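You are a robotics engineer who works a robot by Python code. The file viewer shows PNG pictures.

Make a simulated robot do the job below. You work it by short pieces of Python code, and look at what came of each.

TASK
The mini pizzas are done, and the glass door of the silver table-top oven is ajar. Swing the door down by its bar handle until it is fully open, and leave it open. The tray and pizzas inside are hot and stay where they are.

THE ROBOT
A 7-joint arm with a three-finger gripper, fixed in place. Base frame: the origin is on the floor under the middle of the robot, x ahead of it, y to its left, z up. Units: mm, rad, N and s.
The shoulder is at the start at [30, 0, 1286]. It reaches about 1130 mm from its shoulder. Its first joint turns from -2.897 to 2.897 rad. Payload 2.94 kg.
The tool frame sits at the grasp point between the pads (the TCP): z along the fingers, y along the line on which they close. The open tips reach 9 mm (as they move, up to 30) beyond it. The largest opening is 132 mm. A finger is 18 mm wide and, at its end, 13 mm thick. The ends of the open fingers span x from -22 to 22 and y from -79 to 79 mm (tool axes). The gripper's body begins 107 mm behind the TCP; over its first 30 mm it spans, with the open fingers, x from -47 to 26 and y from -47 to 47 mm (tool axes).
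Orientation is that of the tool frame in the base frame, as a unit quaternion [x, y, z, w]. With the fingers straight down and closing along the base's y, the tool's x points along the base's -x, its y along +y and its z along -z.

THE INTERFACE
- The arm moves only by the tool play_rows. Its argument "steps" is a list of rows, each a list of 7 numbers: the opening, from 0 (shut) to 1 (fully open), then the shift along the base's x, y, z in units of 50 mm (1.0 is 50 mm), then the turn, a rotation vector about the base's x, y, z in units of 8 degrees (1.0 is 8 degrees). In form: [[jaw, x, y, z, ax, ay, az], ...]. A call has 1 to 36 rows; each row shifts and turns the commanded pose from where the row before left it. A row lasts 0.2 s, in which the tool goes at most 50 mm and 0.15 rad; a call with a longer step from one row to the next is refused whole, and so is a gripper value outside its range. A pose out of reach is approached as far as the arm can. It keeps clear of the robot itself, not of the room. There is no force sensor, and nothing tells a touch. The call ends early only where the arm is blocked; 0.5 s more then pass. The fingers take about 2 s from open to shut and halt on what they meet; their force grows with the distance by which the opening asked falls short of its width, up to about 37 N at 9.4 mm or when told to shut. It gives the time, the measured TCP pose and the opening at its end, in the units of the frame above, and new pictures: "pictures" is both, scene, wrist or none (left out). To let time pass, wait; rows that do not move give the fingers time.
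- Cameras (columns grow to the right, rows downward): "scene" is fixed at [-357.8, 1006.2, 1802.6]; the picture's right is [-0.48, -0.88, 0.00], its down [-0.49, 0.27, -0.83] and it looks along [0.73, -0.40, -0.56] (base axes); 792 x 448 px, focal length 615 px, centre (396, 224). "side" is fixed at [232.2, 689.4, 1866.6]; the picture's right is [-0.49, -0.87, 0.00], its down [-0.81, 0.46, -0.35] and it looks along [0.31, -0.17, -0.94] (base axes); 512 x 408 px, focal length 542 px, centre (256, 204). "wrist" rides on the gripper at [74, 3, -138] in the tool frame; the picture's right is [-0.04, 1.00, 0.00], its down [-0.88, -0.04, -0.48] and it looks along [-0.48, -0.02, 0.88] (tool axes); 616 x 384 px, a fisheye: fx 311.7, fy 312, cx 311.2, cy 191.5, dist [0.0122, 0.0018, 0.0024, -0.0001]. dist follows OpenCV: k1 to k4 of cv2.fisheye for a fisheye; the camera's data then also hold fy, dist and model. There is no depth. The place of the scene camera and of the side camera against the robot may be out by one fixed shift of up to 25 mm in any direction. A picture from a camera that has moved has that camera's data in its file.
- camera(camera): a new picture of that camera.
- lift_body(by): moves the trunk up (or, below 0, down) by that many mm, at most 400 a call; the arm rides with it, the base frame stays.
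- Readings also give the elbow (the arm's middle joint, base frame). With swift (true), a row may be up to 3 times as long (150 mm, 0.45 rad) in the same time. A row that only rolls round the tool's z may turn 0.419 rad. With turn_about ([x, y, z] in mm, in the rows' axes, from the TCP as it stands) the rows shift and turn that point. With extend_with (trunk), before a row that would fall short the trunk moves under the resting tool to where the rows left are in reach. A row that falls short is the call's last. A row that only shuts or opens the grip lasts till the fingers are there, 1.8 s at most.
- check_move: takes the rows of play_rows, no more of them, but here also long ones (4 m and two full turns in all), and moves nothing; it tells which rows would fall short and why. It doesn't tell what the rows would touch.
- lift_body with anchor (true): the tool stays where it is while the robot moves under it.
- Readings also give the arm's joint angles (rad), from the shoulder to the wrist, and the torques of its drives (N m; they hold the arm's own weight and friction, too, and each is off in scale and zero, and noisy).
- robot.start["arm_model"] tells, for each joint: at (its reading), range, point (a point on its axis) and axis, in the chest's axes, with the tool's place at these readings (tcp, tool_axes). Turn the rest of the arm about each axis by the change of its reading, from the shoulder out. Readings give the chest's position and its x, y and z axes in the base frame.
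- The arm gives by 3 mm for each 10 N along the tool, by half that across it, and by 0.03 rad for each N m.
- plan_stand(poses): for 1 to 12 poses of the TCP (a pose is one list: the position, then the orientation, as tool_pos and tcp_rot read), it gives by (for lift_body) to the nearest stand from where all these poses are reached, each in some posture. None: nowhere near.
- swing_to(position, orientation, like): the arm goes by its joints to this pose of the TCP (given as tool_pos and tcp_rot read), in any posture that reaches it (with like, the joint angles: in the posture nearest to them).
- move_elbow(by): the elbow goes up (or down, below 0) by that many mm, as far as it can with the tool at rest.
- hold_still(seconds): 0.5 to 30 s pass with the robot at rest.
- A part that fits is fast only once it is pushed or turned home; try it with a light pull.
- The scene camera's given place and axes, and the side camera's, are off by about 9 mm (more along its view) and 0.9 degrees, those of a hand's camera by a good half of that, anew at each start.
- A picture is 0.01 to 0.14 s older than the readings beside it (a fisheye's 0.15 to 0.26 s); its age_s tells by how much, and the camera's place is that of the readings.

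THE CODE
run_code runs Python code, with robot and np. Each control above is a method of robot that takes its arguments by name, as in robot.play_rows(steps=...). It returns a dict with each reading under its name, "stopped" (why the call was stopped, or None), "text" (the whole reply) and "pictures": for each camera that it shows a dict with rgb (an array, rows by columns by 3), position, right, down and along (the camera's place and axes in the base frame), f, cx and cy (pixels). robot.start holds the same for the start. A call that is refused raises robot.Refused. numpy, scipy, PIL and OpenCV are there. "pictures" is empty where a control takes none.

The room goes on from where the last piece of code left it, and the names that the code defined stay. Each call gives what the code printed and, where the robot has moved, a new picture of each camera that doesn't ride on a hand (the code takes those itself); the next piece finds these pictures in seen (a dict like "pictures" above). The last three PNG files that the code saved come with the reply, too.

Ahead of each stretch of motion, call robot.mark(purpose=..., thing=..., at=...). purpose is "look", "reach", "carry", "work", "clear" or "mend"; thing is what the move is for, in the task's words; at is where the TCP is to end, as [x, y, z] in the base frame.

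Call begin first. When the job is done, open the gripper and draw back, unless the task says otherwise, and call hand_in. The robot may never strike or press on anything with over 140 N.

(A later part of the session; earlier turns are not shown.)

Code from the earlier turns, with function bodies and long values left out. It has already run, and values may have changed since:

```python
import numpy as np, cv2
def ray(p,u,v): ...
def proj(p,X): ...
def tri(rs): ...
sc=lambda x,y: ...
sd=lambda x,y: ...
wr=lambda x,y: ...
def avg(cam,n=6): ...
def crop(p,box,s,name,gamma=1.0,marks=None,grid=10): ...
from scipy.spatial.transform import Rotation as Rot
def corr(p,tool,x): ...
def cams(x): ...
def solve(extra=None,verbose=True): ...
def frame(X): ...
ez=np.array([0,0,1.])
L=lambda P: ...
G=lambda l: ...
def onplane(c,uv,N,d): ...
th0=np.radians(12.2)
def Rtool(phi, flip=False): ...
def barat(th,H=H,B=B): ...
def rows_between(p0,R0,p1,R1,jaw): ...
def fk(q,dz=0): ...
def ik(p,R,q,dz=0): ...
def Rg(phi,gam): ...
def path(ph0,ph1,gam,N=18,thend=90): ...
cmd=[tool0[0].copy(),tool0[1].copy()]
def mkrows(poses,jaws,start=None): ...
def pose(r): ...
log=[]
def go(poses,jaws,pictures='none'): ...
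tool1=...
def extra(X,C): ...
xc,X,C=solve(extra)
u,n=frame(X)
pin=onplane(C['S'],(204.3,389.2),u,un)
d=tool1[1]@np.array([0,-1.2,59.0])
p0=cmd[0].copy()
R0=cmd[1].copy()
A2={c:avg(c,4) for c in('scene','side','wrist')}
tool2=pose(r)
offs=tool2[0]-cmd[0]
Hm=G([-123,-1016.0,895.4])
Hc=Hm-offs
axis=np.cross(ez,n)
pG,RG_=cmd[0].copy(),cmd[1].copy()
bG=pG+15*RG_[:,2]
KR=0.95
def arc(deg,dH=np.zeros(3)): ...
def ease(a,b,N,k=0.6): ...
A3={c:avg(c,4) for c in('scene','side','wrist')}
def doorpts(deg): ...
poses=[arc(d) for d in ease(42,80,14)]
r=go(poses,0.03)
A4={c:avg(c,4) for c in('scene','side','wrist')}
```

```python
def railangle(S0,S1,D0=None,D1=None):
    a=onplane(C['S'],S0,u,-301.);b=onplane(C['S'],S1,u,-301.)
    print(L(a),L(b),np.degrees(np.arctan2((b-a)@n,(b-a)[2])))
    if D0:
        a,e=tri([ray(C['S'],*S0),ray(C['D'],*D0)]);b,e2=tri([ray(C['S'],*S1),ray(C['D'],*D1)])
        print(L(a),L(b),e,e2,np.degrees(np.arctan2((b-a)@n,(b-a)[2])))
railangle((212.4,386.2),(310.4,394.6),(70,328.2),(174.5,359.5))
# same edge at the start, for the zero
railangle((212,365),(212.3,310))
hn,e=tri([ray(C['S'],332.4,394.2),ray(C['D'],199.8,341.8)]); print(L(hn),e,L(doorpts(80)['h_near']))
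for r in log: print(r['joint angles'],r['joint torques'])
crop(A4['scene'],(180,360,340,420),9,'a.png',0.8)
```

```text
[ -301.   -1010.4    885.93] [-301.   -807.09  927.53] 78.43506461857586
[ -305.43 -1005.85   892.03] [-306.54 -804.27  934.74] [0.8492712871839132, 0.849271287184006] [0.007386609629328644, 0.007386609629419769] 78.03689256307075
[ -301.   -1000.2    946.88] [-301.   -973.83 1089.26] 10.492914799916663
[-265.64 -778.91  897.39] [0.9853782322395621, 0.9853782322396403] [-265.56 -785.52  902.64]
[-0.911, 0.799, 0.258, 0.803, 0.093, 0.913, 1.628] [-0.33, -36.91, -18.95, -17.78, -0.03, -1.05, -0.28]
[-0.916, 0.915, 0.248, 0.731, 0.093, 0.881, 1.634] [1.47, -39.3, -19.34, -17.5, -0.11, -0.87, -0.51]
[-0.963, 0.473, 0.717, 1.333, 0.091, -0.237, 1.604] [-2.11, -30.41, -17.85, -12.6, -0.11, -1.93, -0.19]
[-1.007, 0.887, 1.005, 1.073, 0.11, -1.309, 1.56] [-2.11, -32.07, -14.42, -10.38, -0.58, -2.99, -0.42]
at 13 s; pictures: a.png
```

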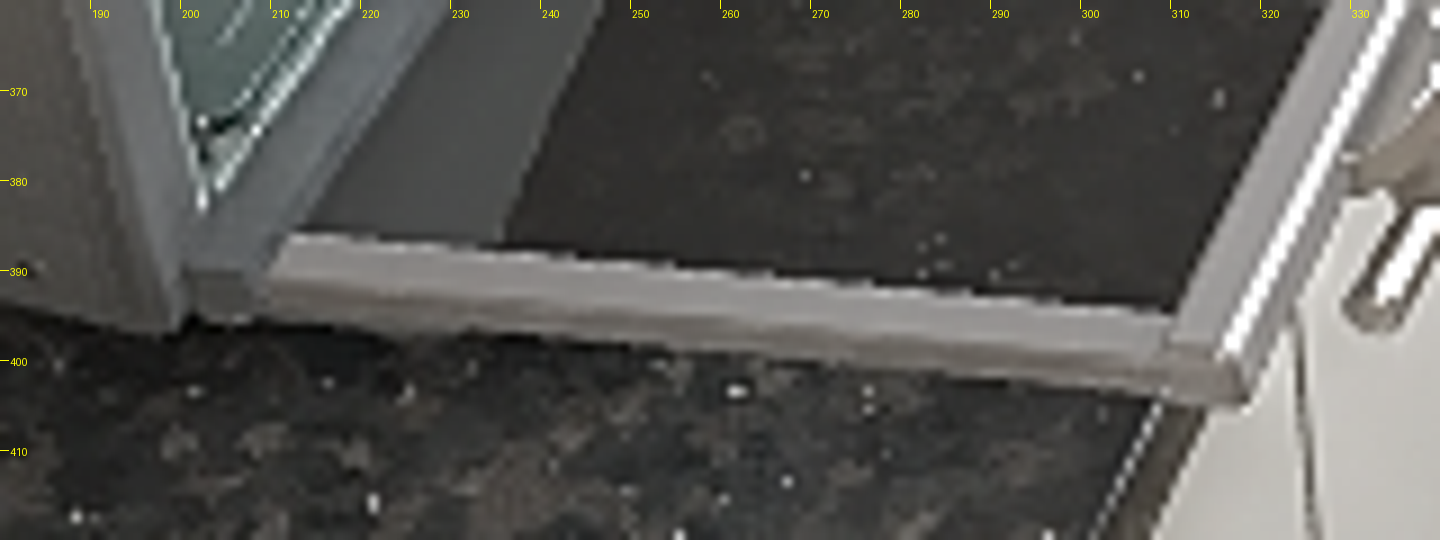

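```python
H2=G([-123,-1015.5,889.])-offs
p4,R4=cmd[0].copy(),cmd[1].copy(); b4=p4+15*R4[:,2]
rad=(b4-H2); rad-=u*(rad@u); rad/=np.linalg.norm(rad)
def arc2(deg):
    a=np.radians(deg-78.3); f=min(1,(deg-78.3)/4)
    b=H2+Rot.from_rotvec(axis*a).apply(b4+rad*5.0*f-H2)
    R=Rot.from_rotvec(axis*a*0.8).as_matrix()@R4
    return b-15*R[:,2],R
print(robot.check_move(steps=mkrows([arc2(d) for d in np.linspace(80,92,7)],0.03))['text'])
robot.mark(purpose='work',thing='oven door, by its bar handle',at=[float(a) for a in arc2(90)[0]])
cur=78.3
for tgt,N in((85.5,4),(88,2),(89.7,1)):
    r=go([arc2(d) for d in np.linspace(cur,tgt,N+1)[1:]],0.03); cur=tgt
    ezz=pose(r)[0][2]-cmd[0][2]
    print('>>>',tgt,ezz,r['joint torques'],r['grip_width'])
    if ezz>2.5 or r['stopped'] or r['grip_width']>13.5: break
A5={c:avg(c,4) for c in('scene','side','wrist')}; tool5=pose(r)
crop(A5['wrist'],(160,0,460,384),4,'a.png',0.8,grid=20)
crop(A5['scene'],(160,230,440,448),5,'b.png',0.7,marks=[(183.2,389.7),(296.9,259.9)])
crop(A5['side'],(30,120,330,408),4,'c.png',0.7)
```

```text
every row is in reach
clock: 14.2
tool_pos: [458.5, 623.8, 861.3]
tcp_rot: [0.231, 0.665, 0.67, 0.235]
grip_width: 12.7
joint angles: [-1.007, 1.042, 0.99, 0.942, 0.108, -1.421, 1.552]
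joint torques: [-1.86, -30.27, -10.51, -5.8, -0.25, -2.95, -0.4]
elbow: [232.7, 318.6, 1264.2]
joints allow a turn about the tool's z of: [1.396, -4.538]
trunk travel left (down, up): [-352.0, 188.0]
chest position: [4.7, 7.4, 1286.6]
chest axes: [[1.0, -0.0001, -0.0041], [0.0001, 1.0, -0.0059], [0.0041, 0.0059, 1.0]]
stopped None err local [0.31 2.11 1.98] rot [ 0.39 -0.08 -0.1 ]
>>> 85.5 1.9762022105503547 [-1.86, -30.27, -10.51, -5.8, -0.25, -2.95, -0.4] 12.7
clock: 14.9
tool_pos: [460.8, 625.1, 850.6]
tcp_rot: [0.227, 0.652, 0.683, 0.24]
grip_width: 12.7
joint angles: [-1.005, 1.105, 0.976, 0.89, 0.106, -1.454, 1.548]
joint torques: [0.24, -28.53, -10.57, -5.88, 0.18, -2.78, -0.18]
elbow: [230.7, 315.5, 1241.1]
joints allow a turn about the tool's z of: [1.396, -4.538]
trunk travel left (down, up): [-352.0, 188.0]
chest position: [4.3, 7.6, 1286.6]
chest axes: [[1.0, 0.0001, -0.0038], [-0.0001, 1.0, -0.006], [0.0038, 0.006, 1.0]]
stopped None err local [1.01 1.03 2.04] rot [ 0.74 -0.04 -0.16]
>>> 88 2.039622499389793 [0.24, -28.53, -10.57, -5.88, 0.18, -2.78, -0.18] 12.7
clock: 15.6
tool_pos: [460.2, 624.7, 848.7]
tcp_rot: [0.22, 0.641, 0.693, 0.245]
grip_width: 12.7
joint angles: [-1.004, 1.147, 0.962, 0.853, 0.105, -1.475, 1.545]
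joint torques: [-0.6, -20.72, -7.53, -2.39, 0.1, 2.12, -0.39]
elbow: [233.2, 314.7, 1228.4]
joints allow a turn about the tool's z of: [1.396, -4.538]
trunk travel left (down, up): [-352.0, 188.0]
chest position: [0.8, 4.1, 1287.4]
chest axes: [[1.0, 0.0, -0.0019], [0.0, 1.0, -0.0036], [0.0019, 0.0036, 1.0]]
stopped None err local [0.87 3.01 7.42] rot [ 1.07 -0.56 -0.03]
>>> 89.7 7.417605144418076 [-0.6, -20.72, -7.53, -2.39, 0.1, 2.12, -0.39] 12.7
at 16 s; pictures: scene, side, a.png, b.png, c.png
```

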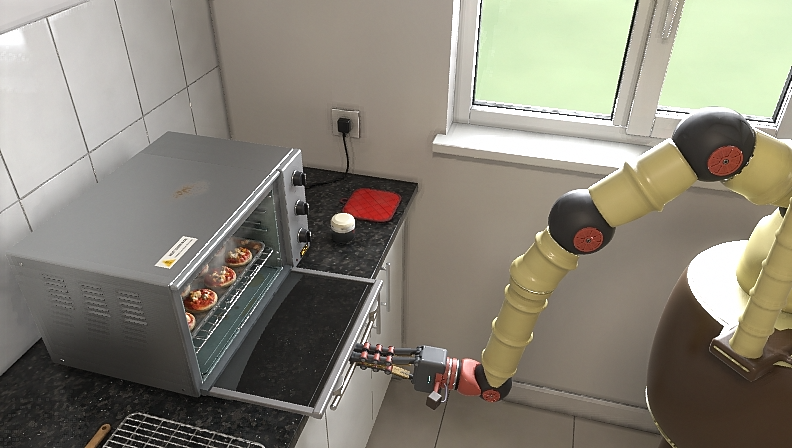

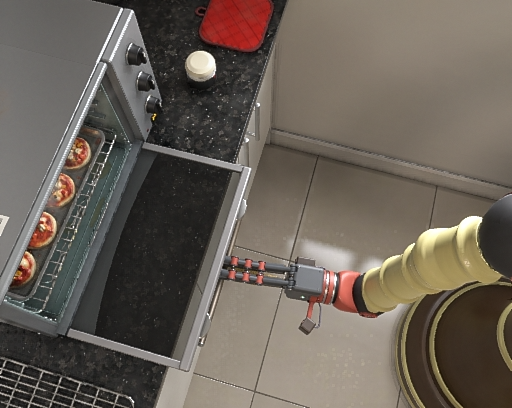

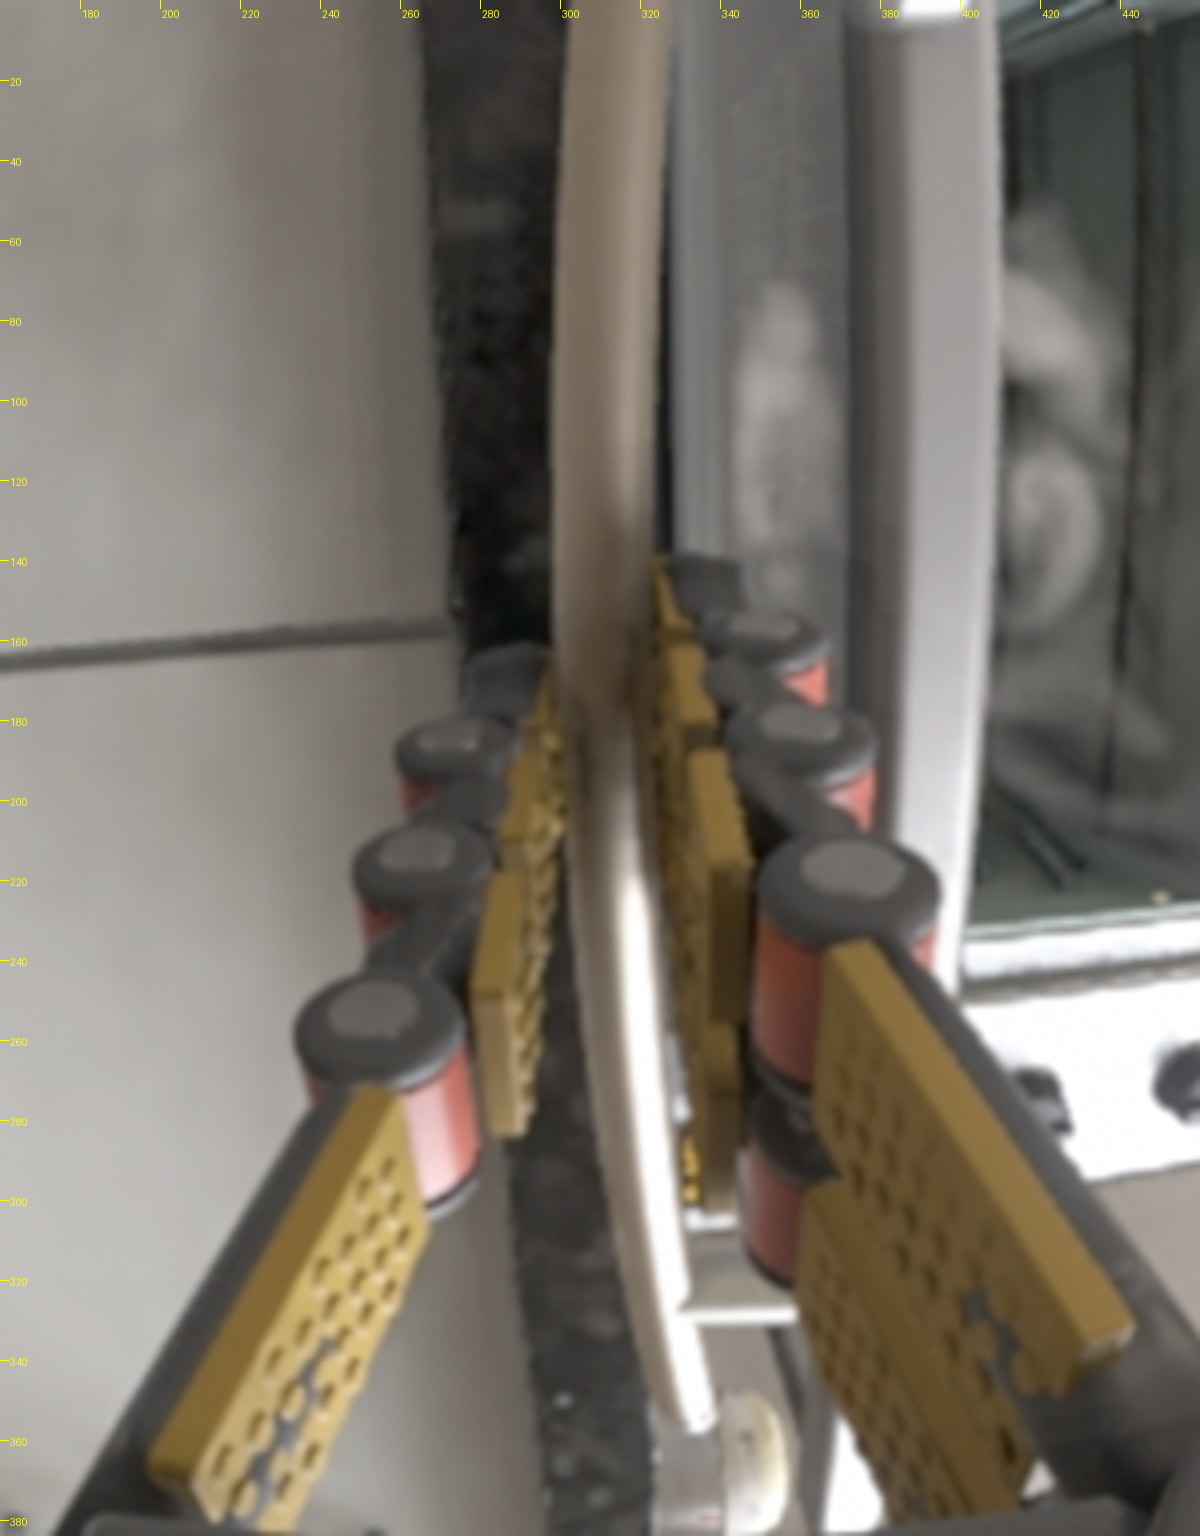

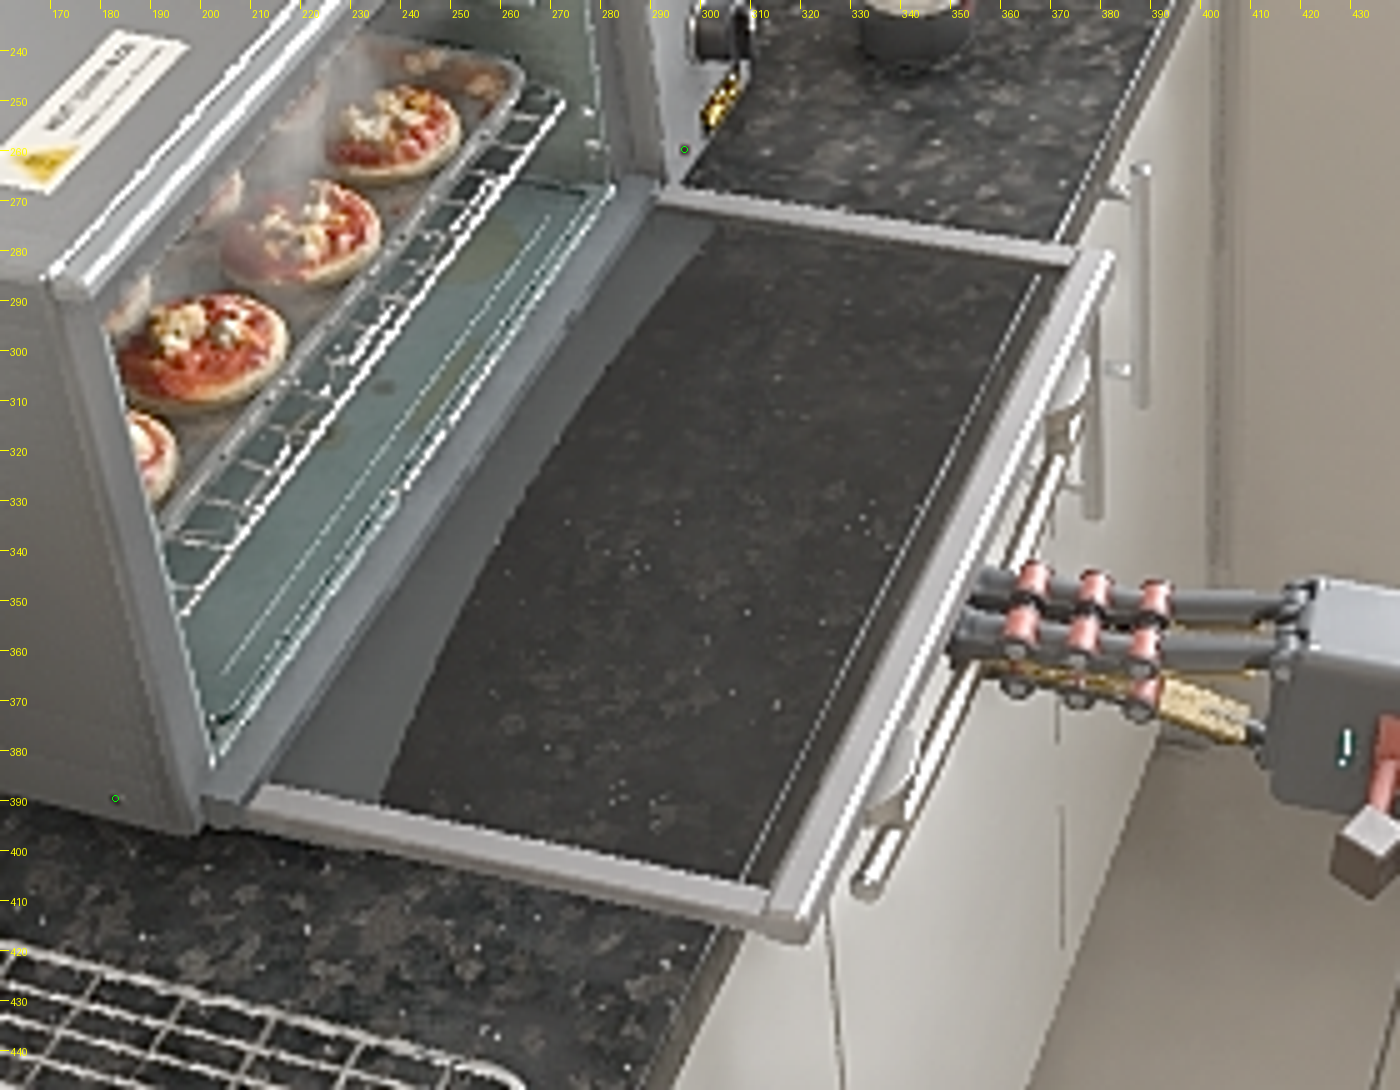

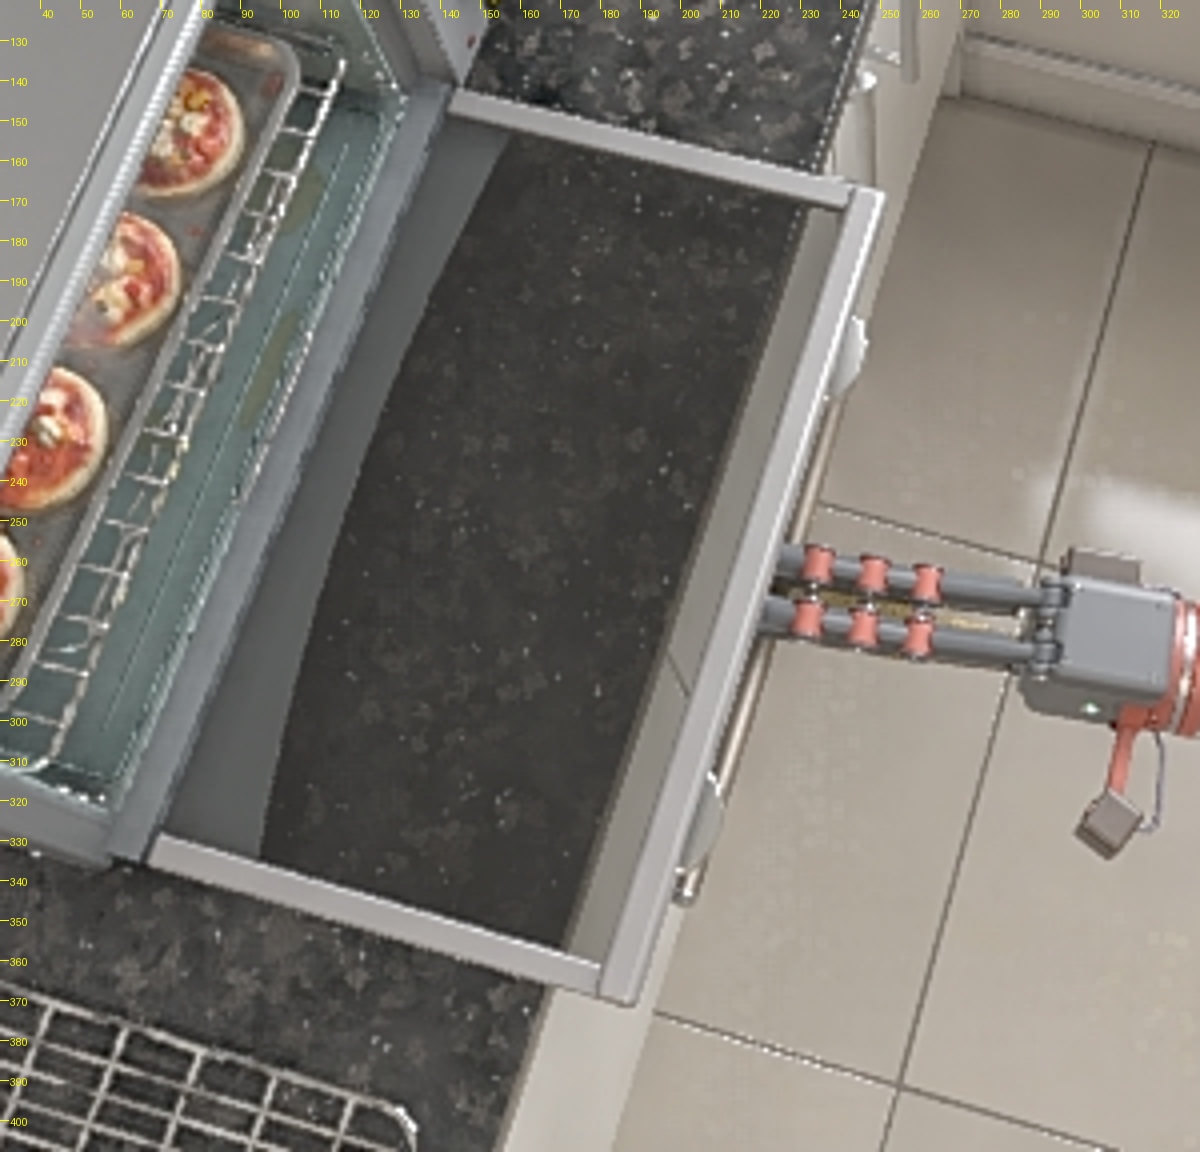

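```python
railangle((213,387.2),(314,407.8),(70.5,328.2),(180.8,361.8))
p5,R5=cmd[0].copy(),cmd[1].copy()
pr=p5+ez*5.0
back=-R5[:,2].copy(); back[2]=0; back/=np.linalg.norm(back)
poses=[(pr,R5),(pr,R5)]; jaws=[0.03,0.22]
for dist,up,j in((8,0,.22),(24,0,.22),(44,1,.22),(66,6,.5),(86,14,.8),(101,23,1.),(110,30,1.)):
    poses.append((pr+back*dist+ez*up,R5)); jaws.append(j)
poses.append(poses[-1]); jaws.append(1.)
jaws[0]=0.12
ck=robot.check_move(steps=mkrows(poses,jaws)); print(ck['text'])
if 'every row' in ck['text']:
    robot.mark(purpose='clear',thing='bar handle of the oven door',at=[float(a) for a in poses[-1][0]])
    r=go(poses,jaws)
    A6={c:avg(c,4) for c in('scene','side','wrist')}
    crop(A6['wrist'],(0,0,616,384),2,'a.png',0.8,grid=20)
    crop(A6['scene'],(160,230,440,448),5,'b.png',0.7,marks=[(183.2,389.7),(296.9,259.9),(213,387.2),(314,407.8)])
    crop(A6['side'],(30,120,330,408),4,'c.png',0.7,marks=[(70.5,328.2),(180.8,361.8)])
```

```text
[ -301.   -1009.59   883.37] [-301.   -802.74  892.97] 87.3415943206939
[ -304.98 -1005.81   888.85] [-306.24 -799.22  900.28] [0.4962449106294658, 0.49624491062949105] [0.8178880636106575, 0.8178880636105782] 86.83375698957835
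every row is in reach
clock: 18.8
tool_pos: [392.1, 540.8, 878.4]
tcp_rot: [0.224, 0.649, 0.684, 0.246]
grip_width: 132.3
joint angles: [-1.04, 0.913, 1.164, 1.101, 0.145, -1.67, 1.564]
joint torques: [-0.18, -25.31, -9.86, -4.75, -0.1, -2.69, -0.25]
elbow: [209.9, 305.3, 1279.5]
joints allow a turn about the tool's z of: [1.396, -4.538]
trunk travel left (down, up): [-352.0, 188.0]
chest position: [3.5, 6.3, 1287.0]
chest axes: [[1.0, 0.0, -0.0029], [0.0, 1.0, -0.0049], [0.0029, 0.0049, 1.0]]
stopped None err local [-0.66  1.23  2.12] rot [-0.15  0.13 -0.45]
at 19 s; pictures: scene, side, a.png, b.png, c.png
```

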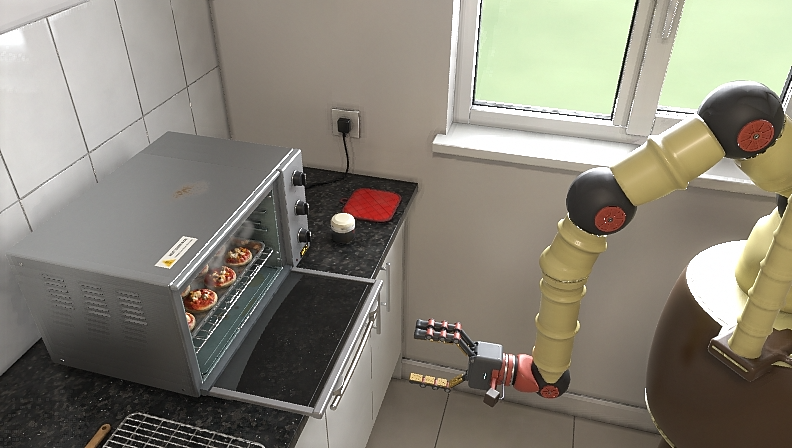

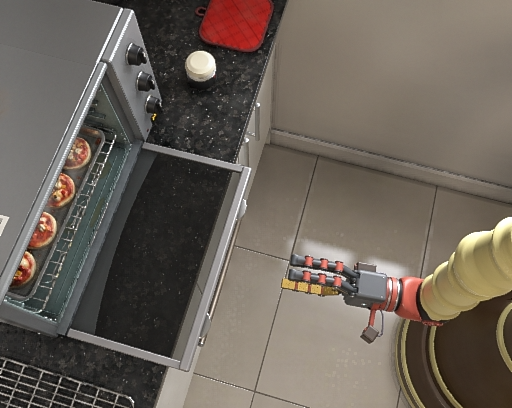

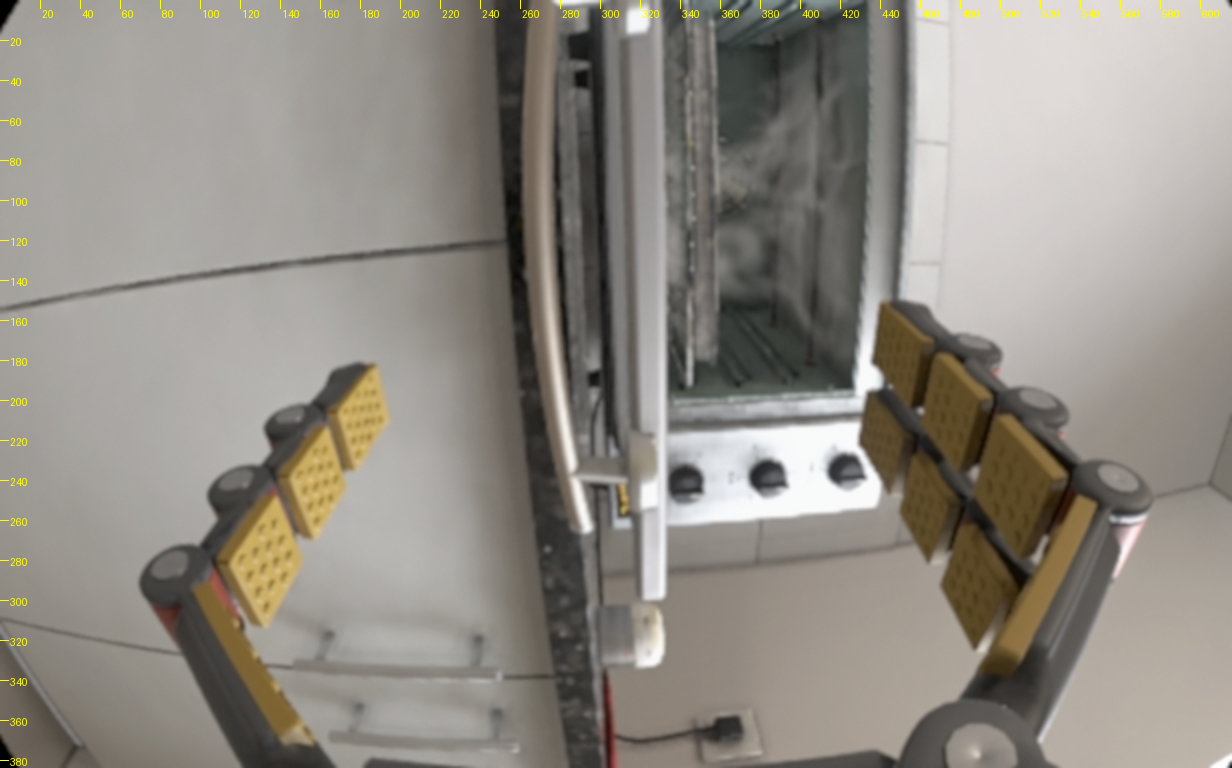

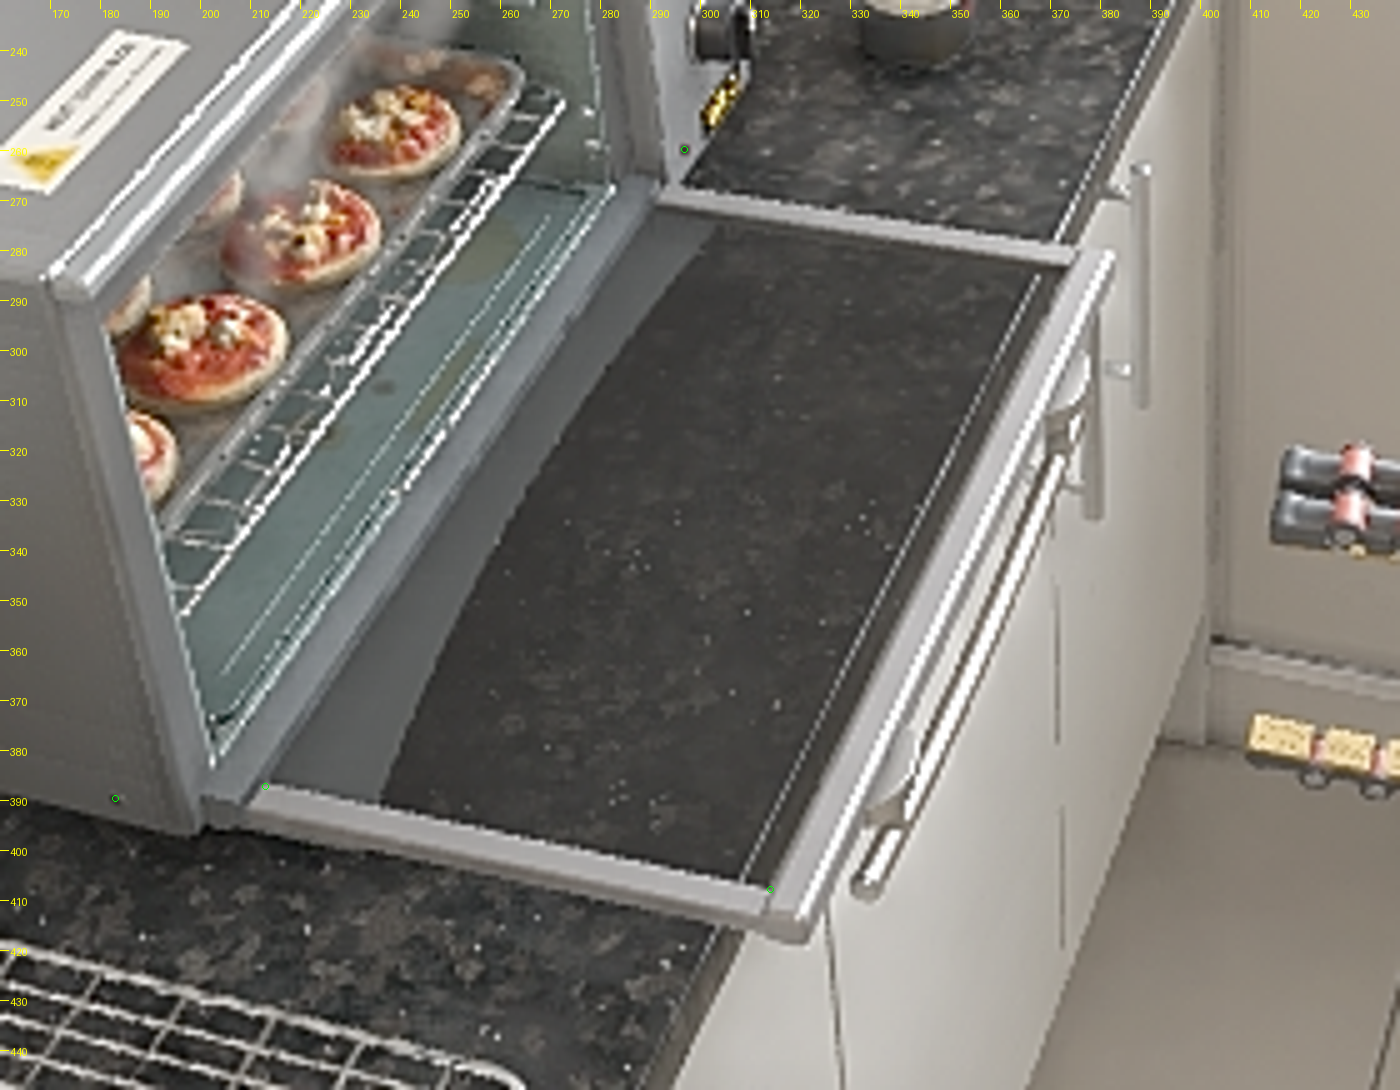

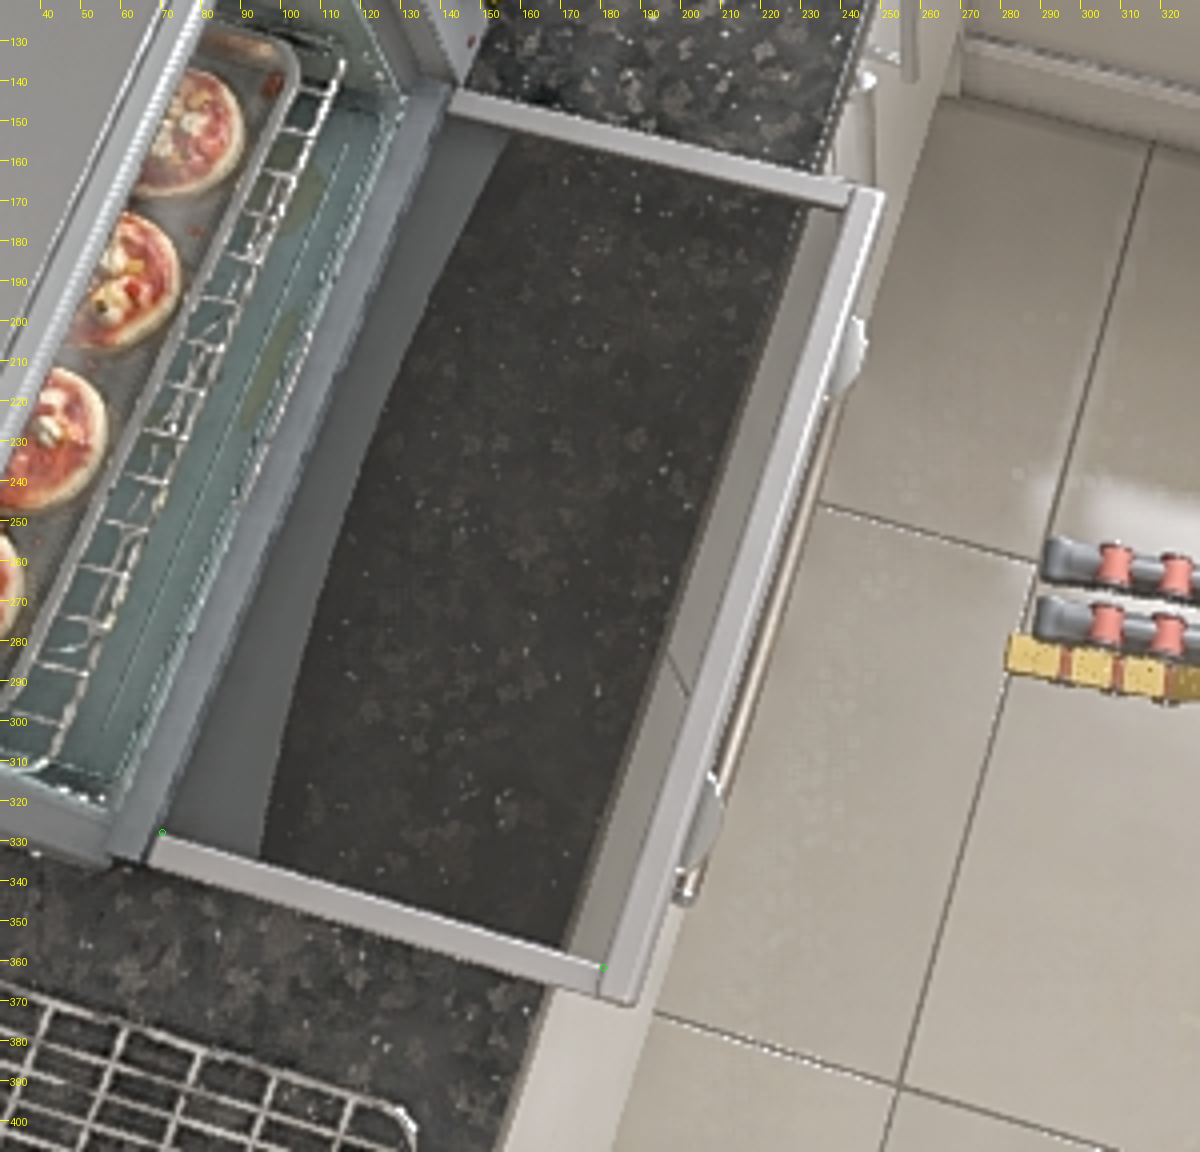

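Request:
hand_in()

```text
Handed in.
```

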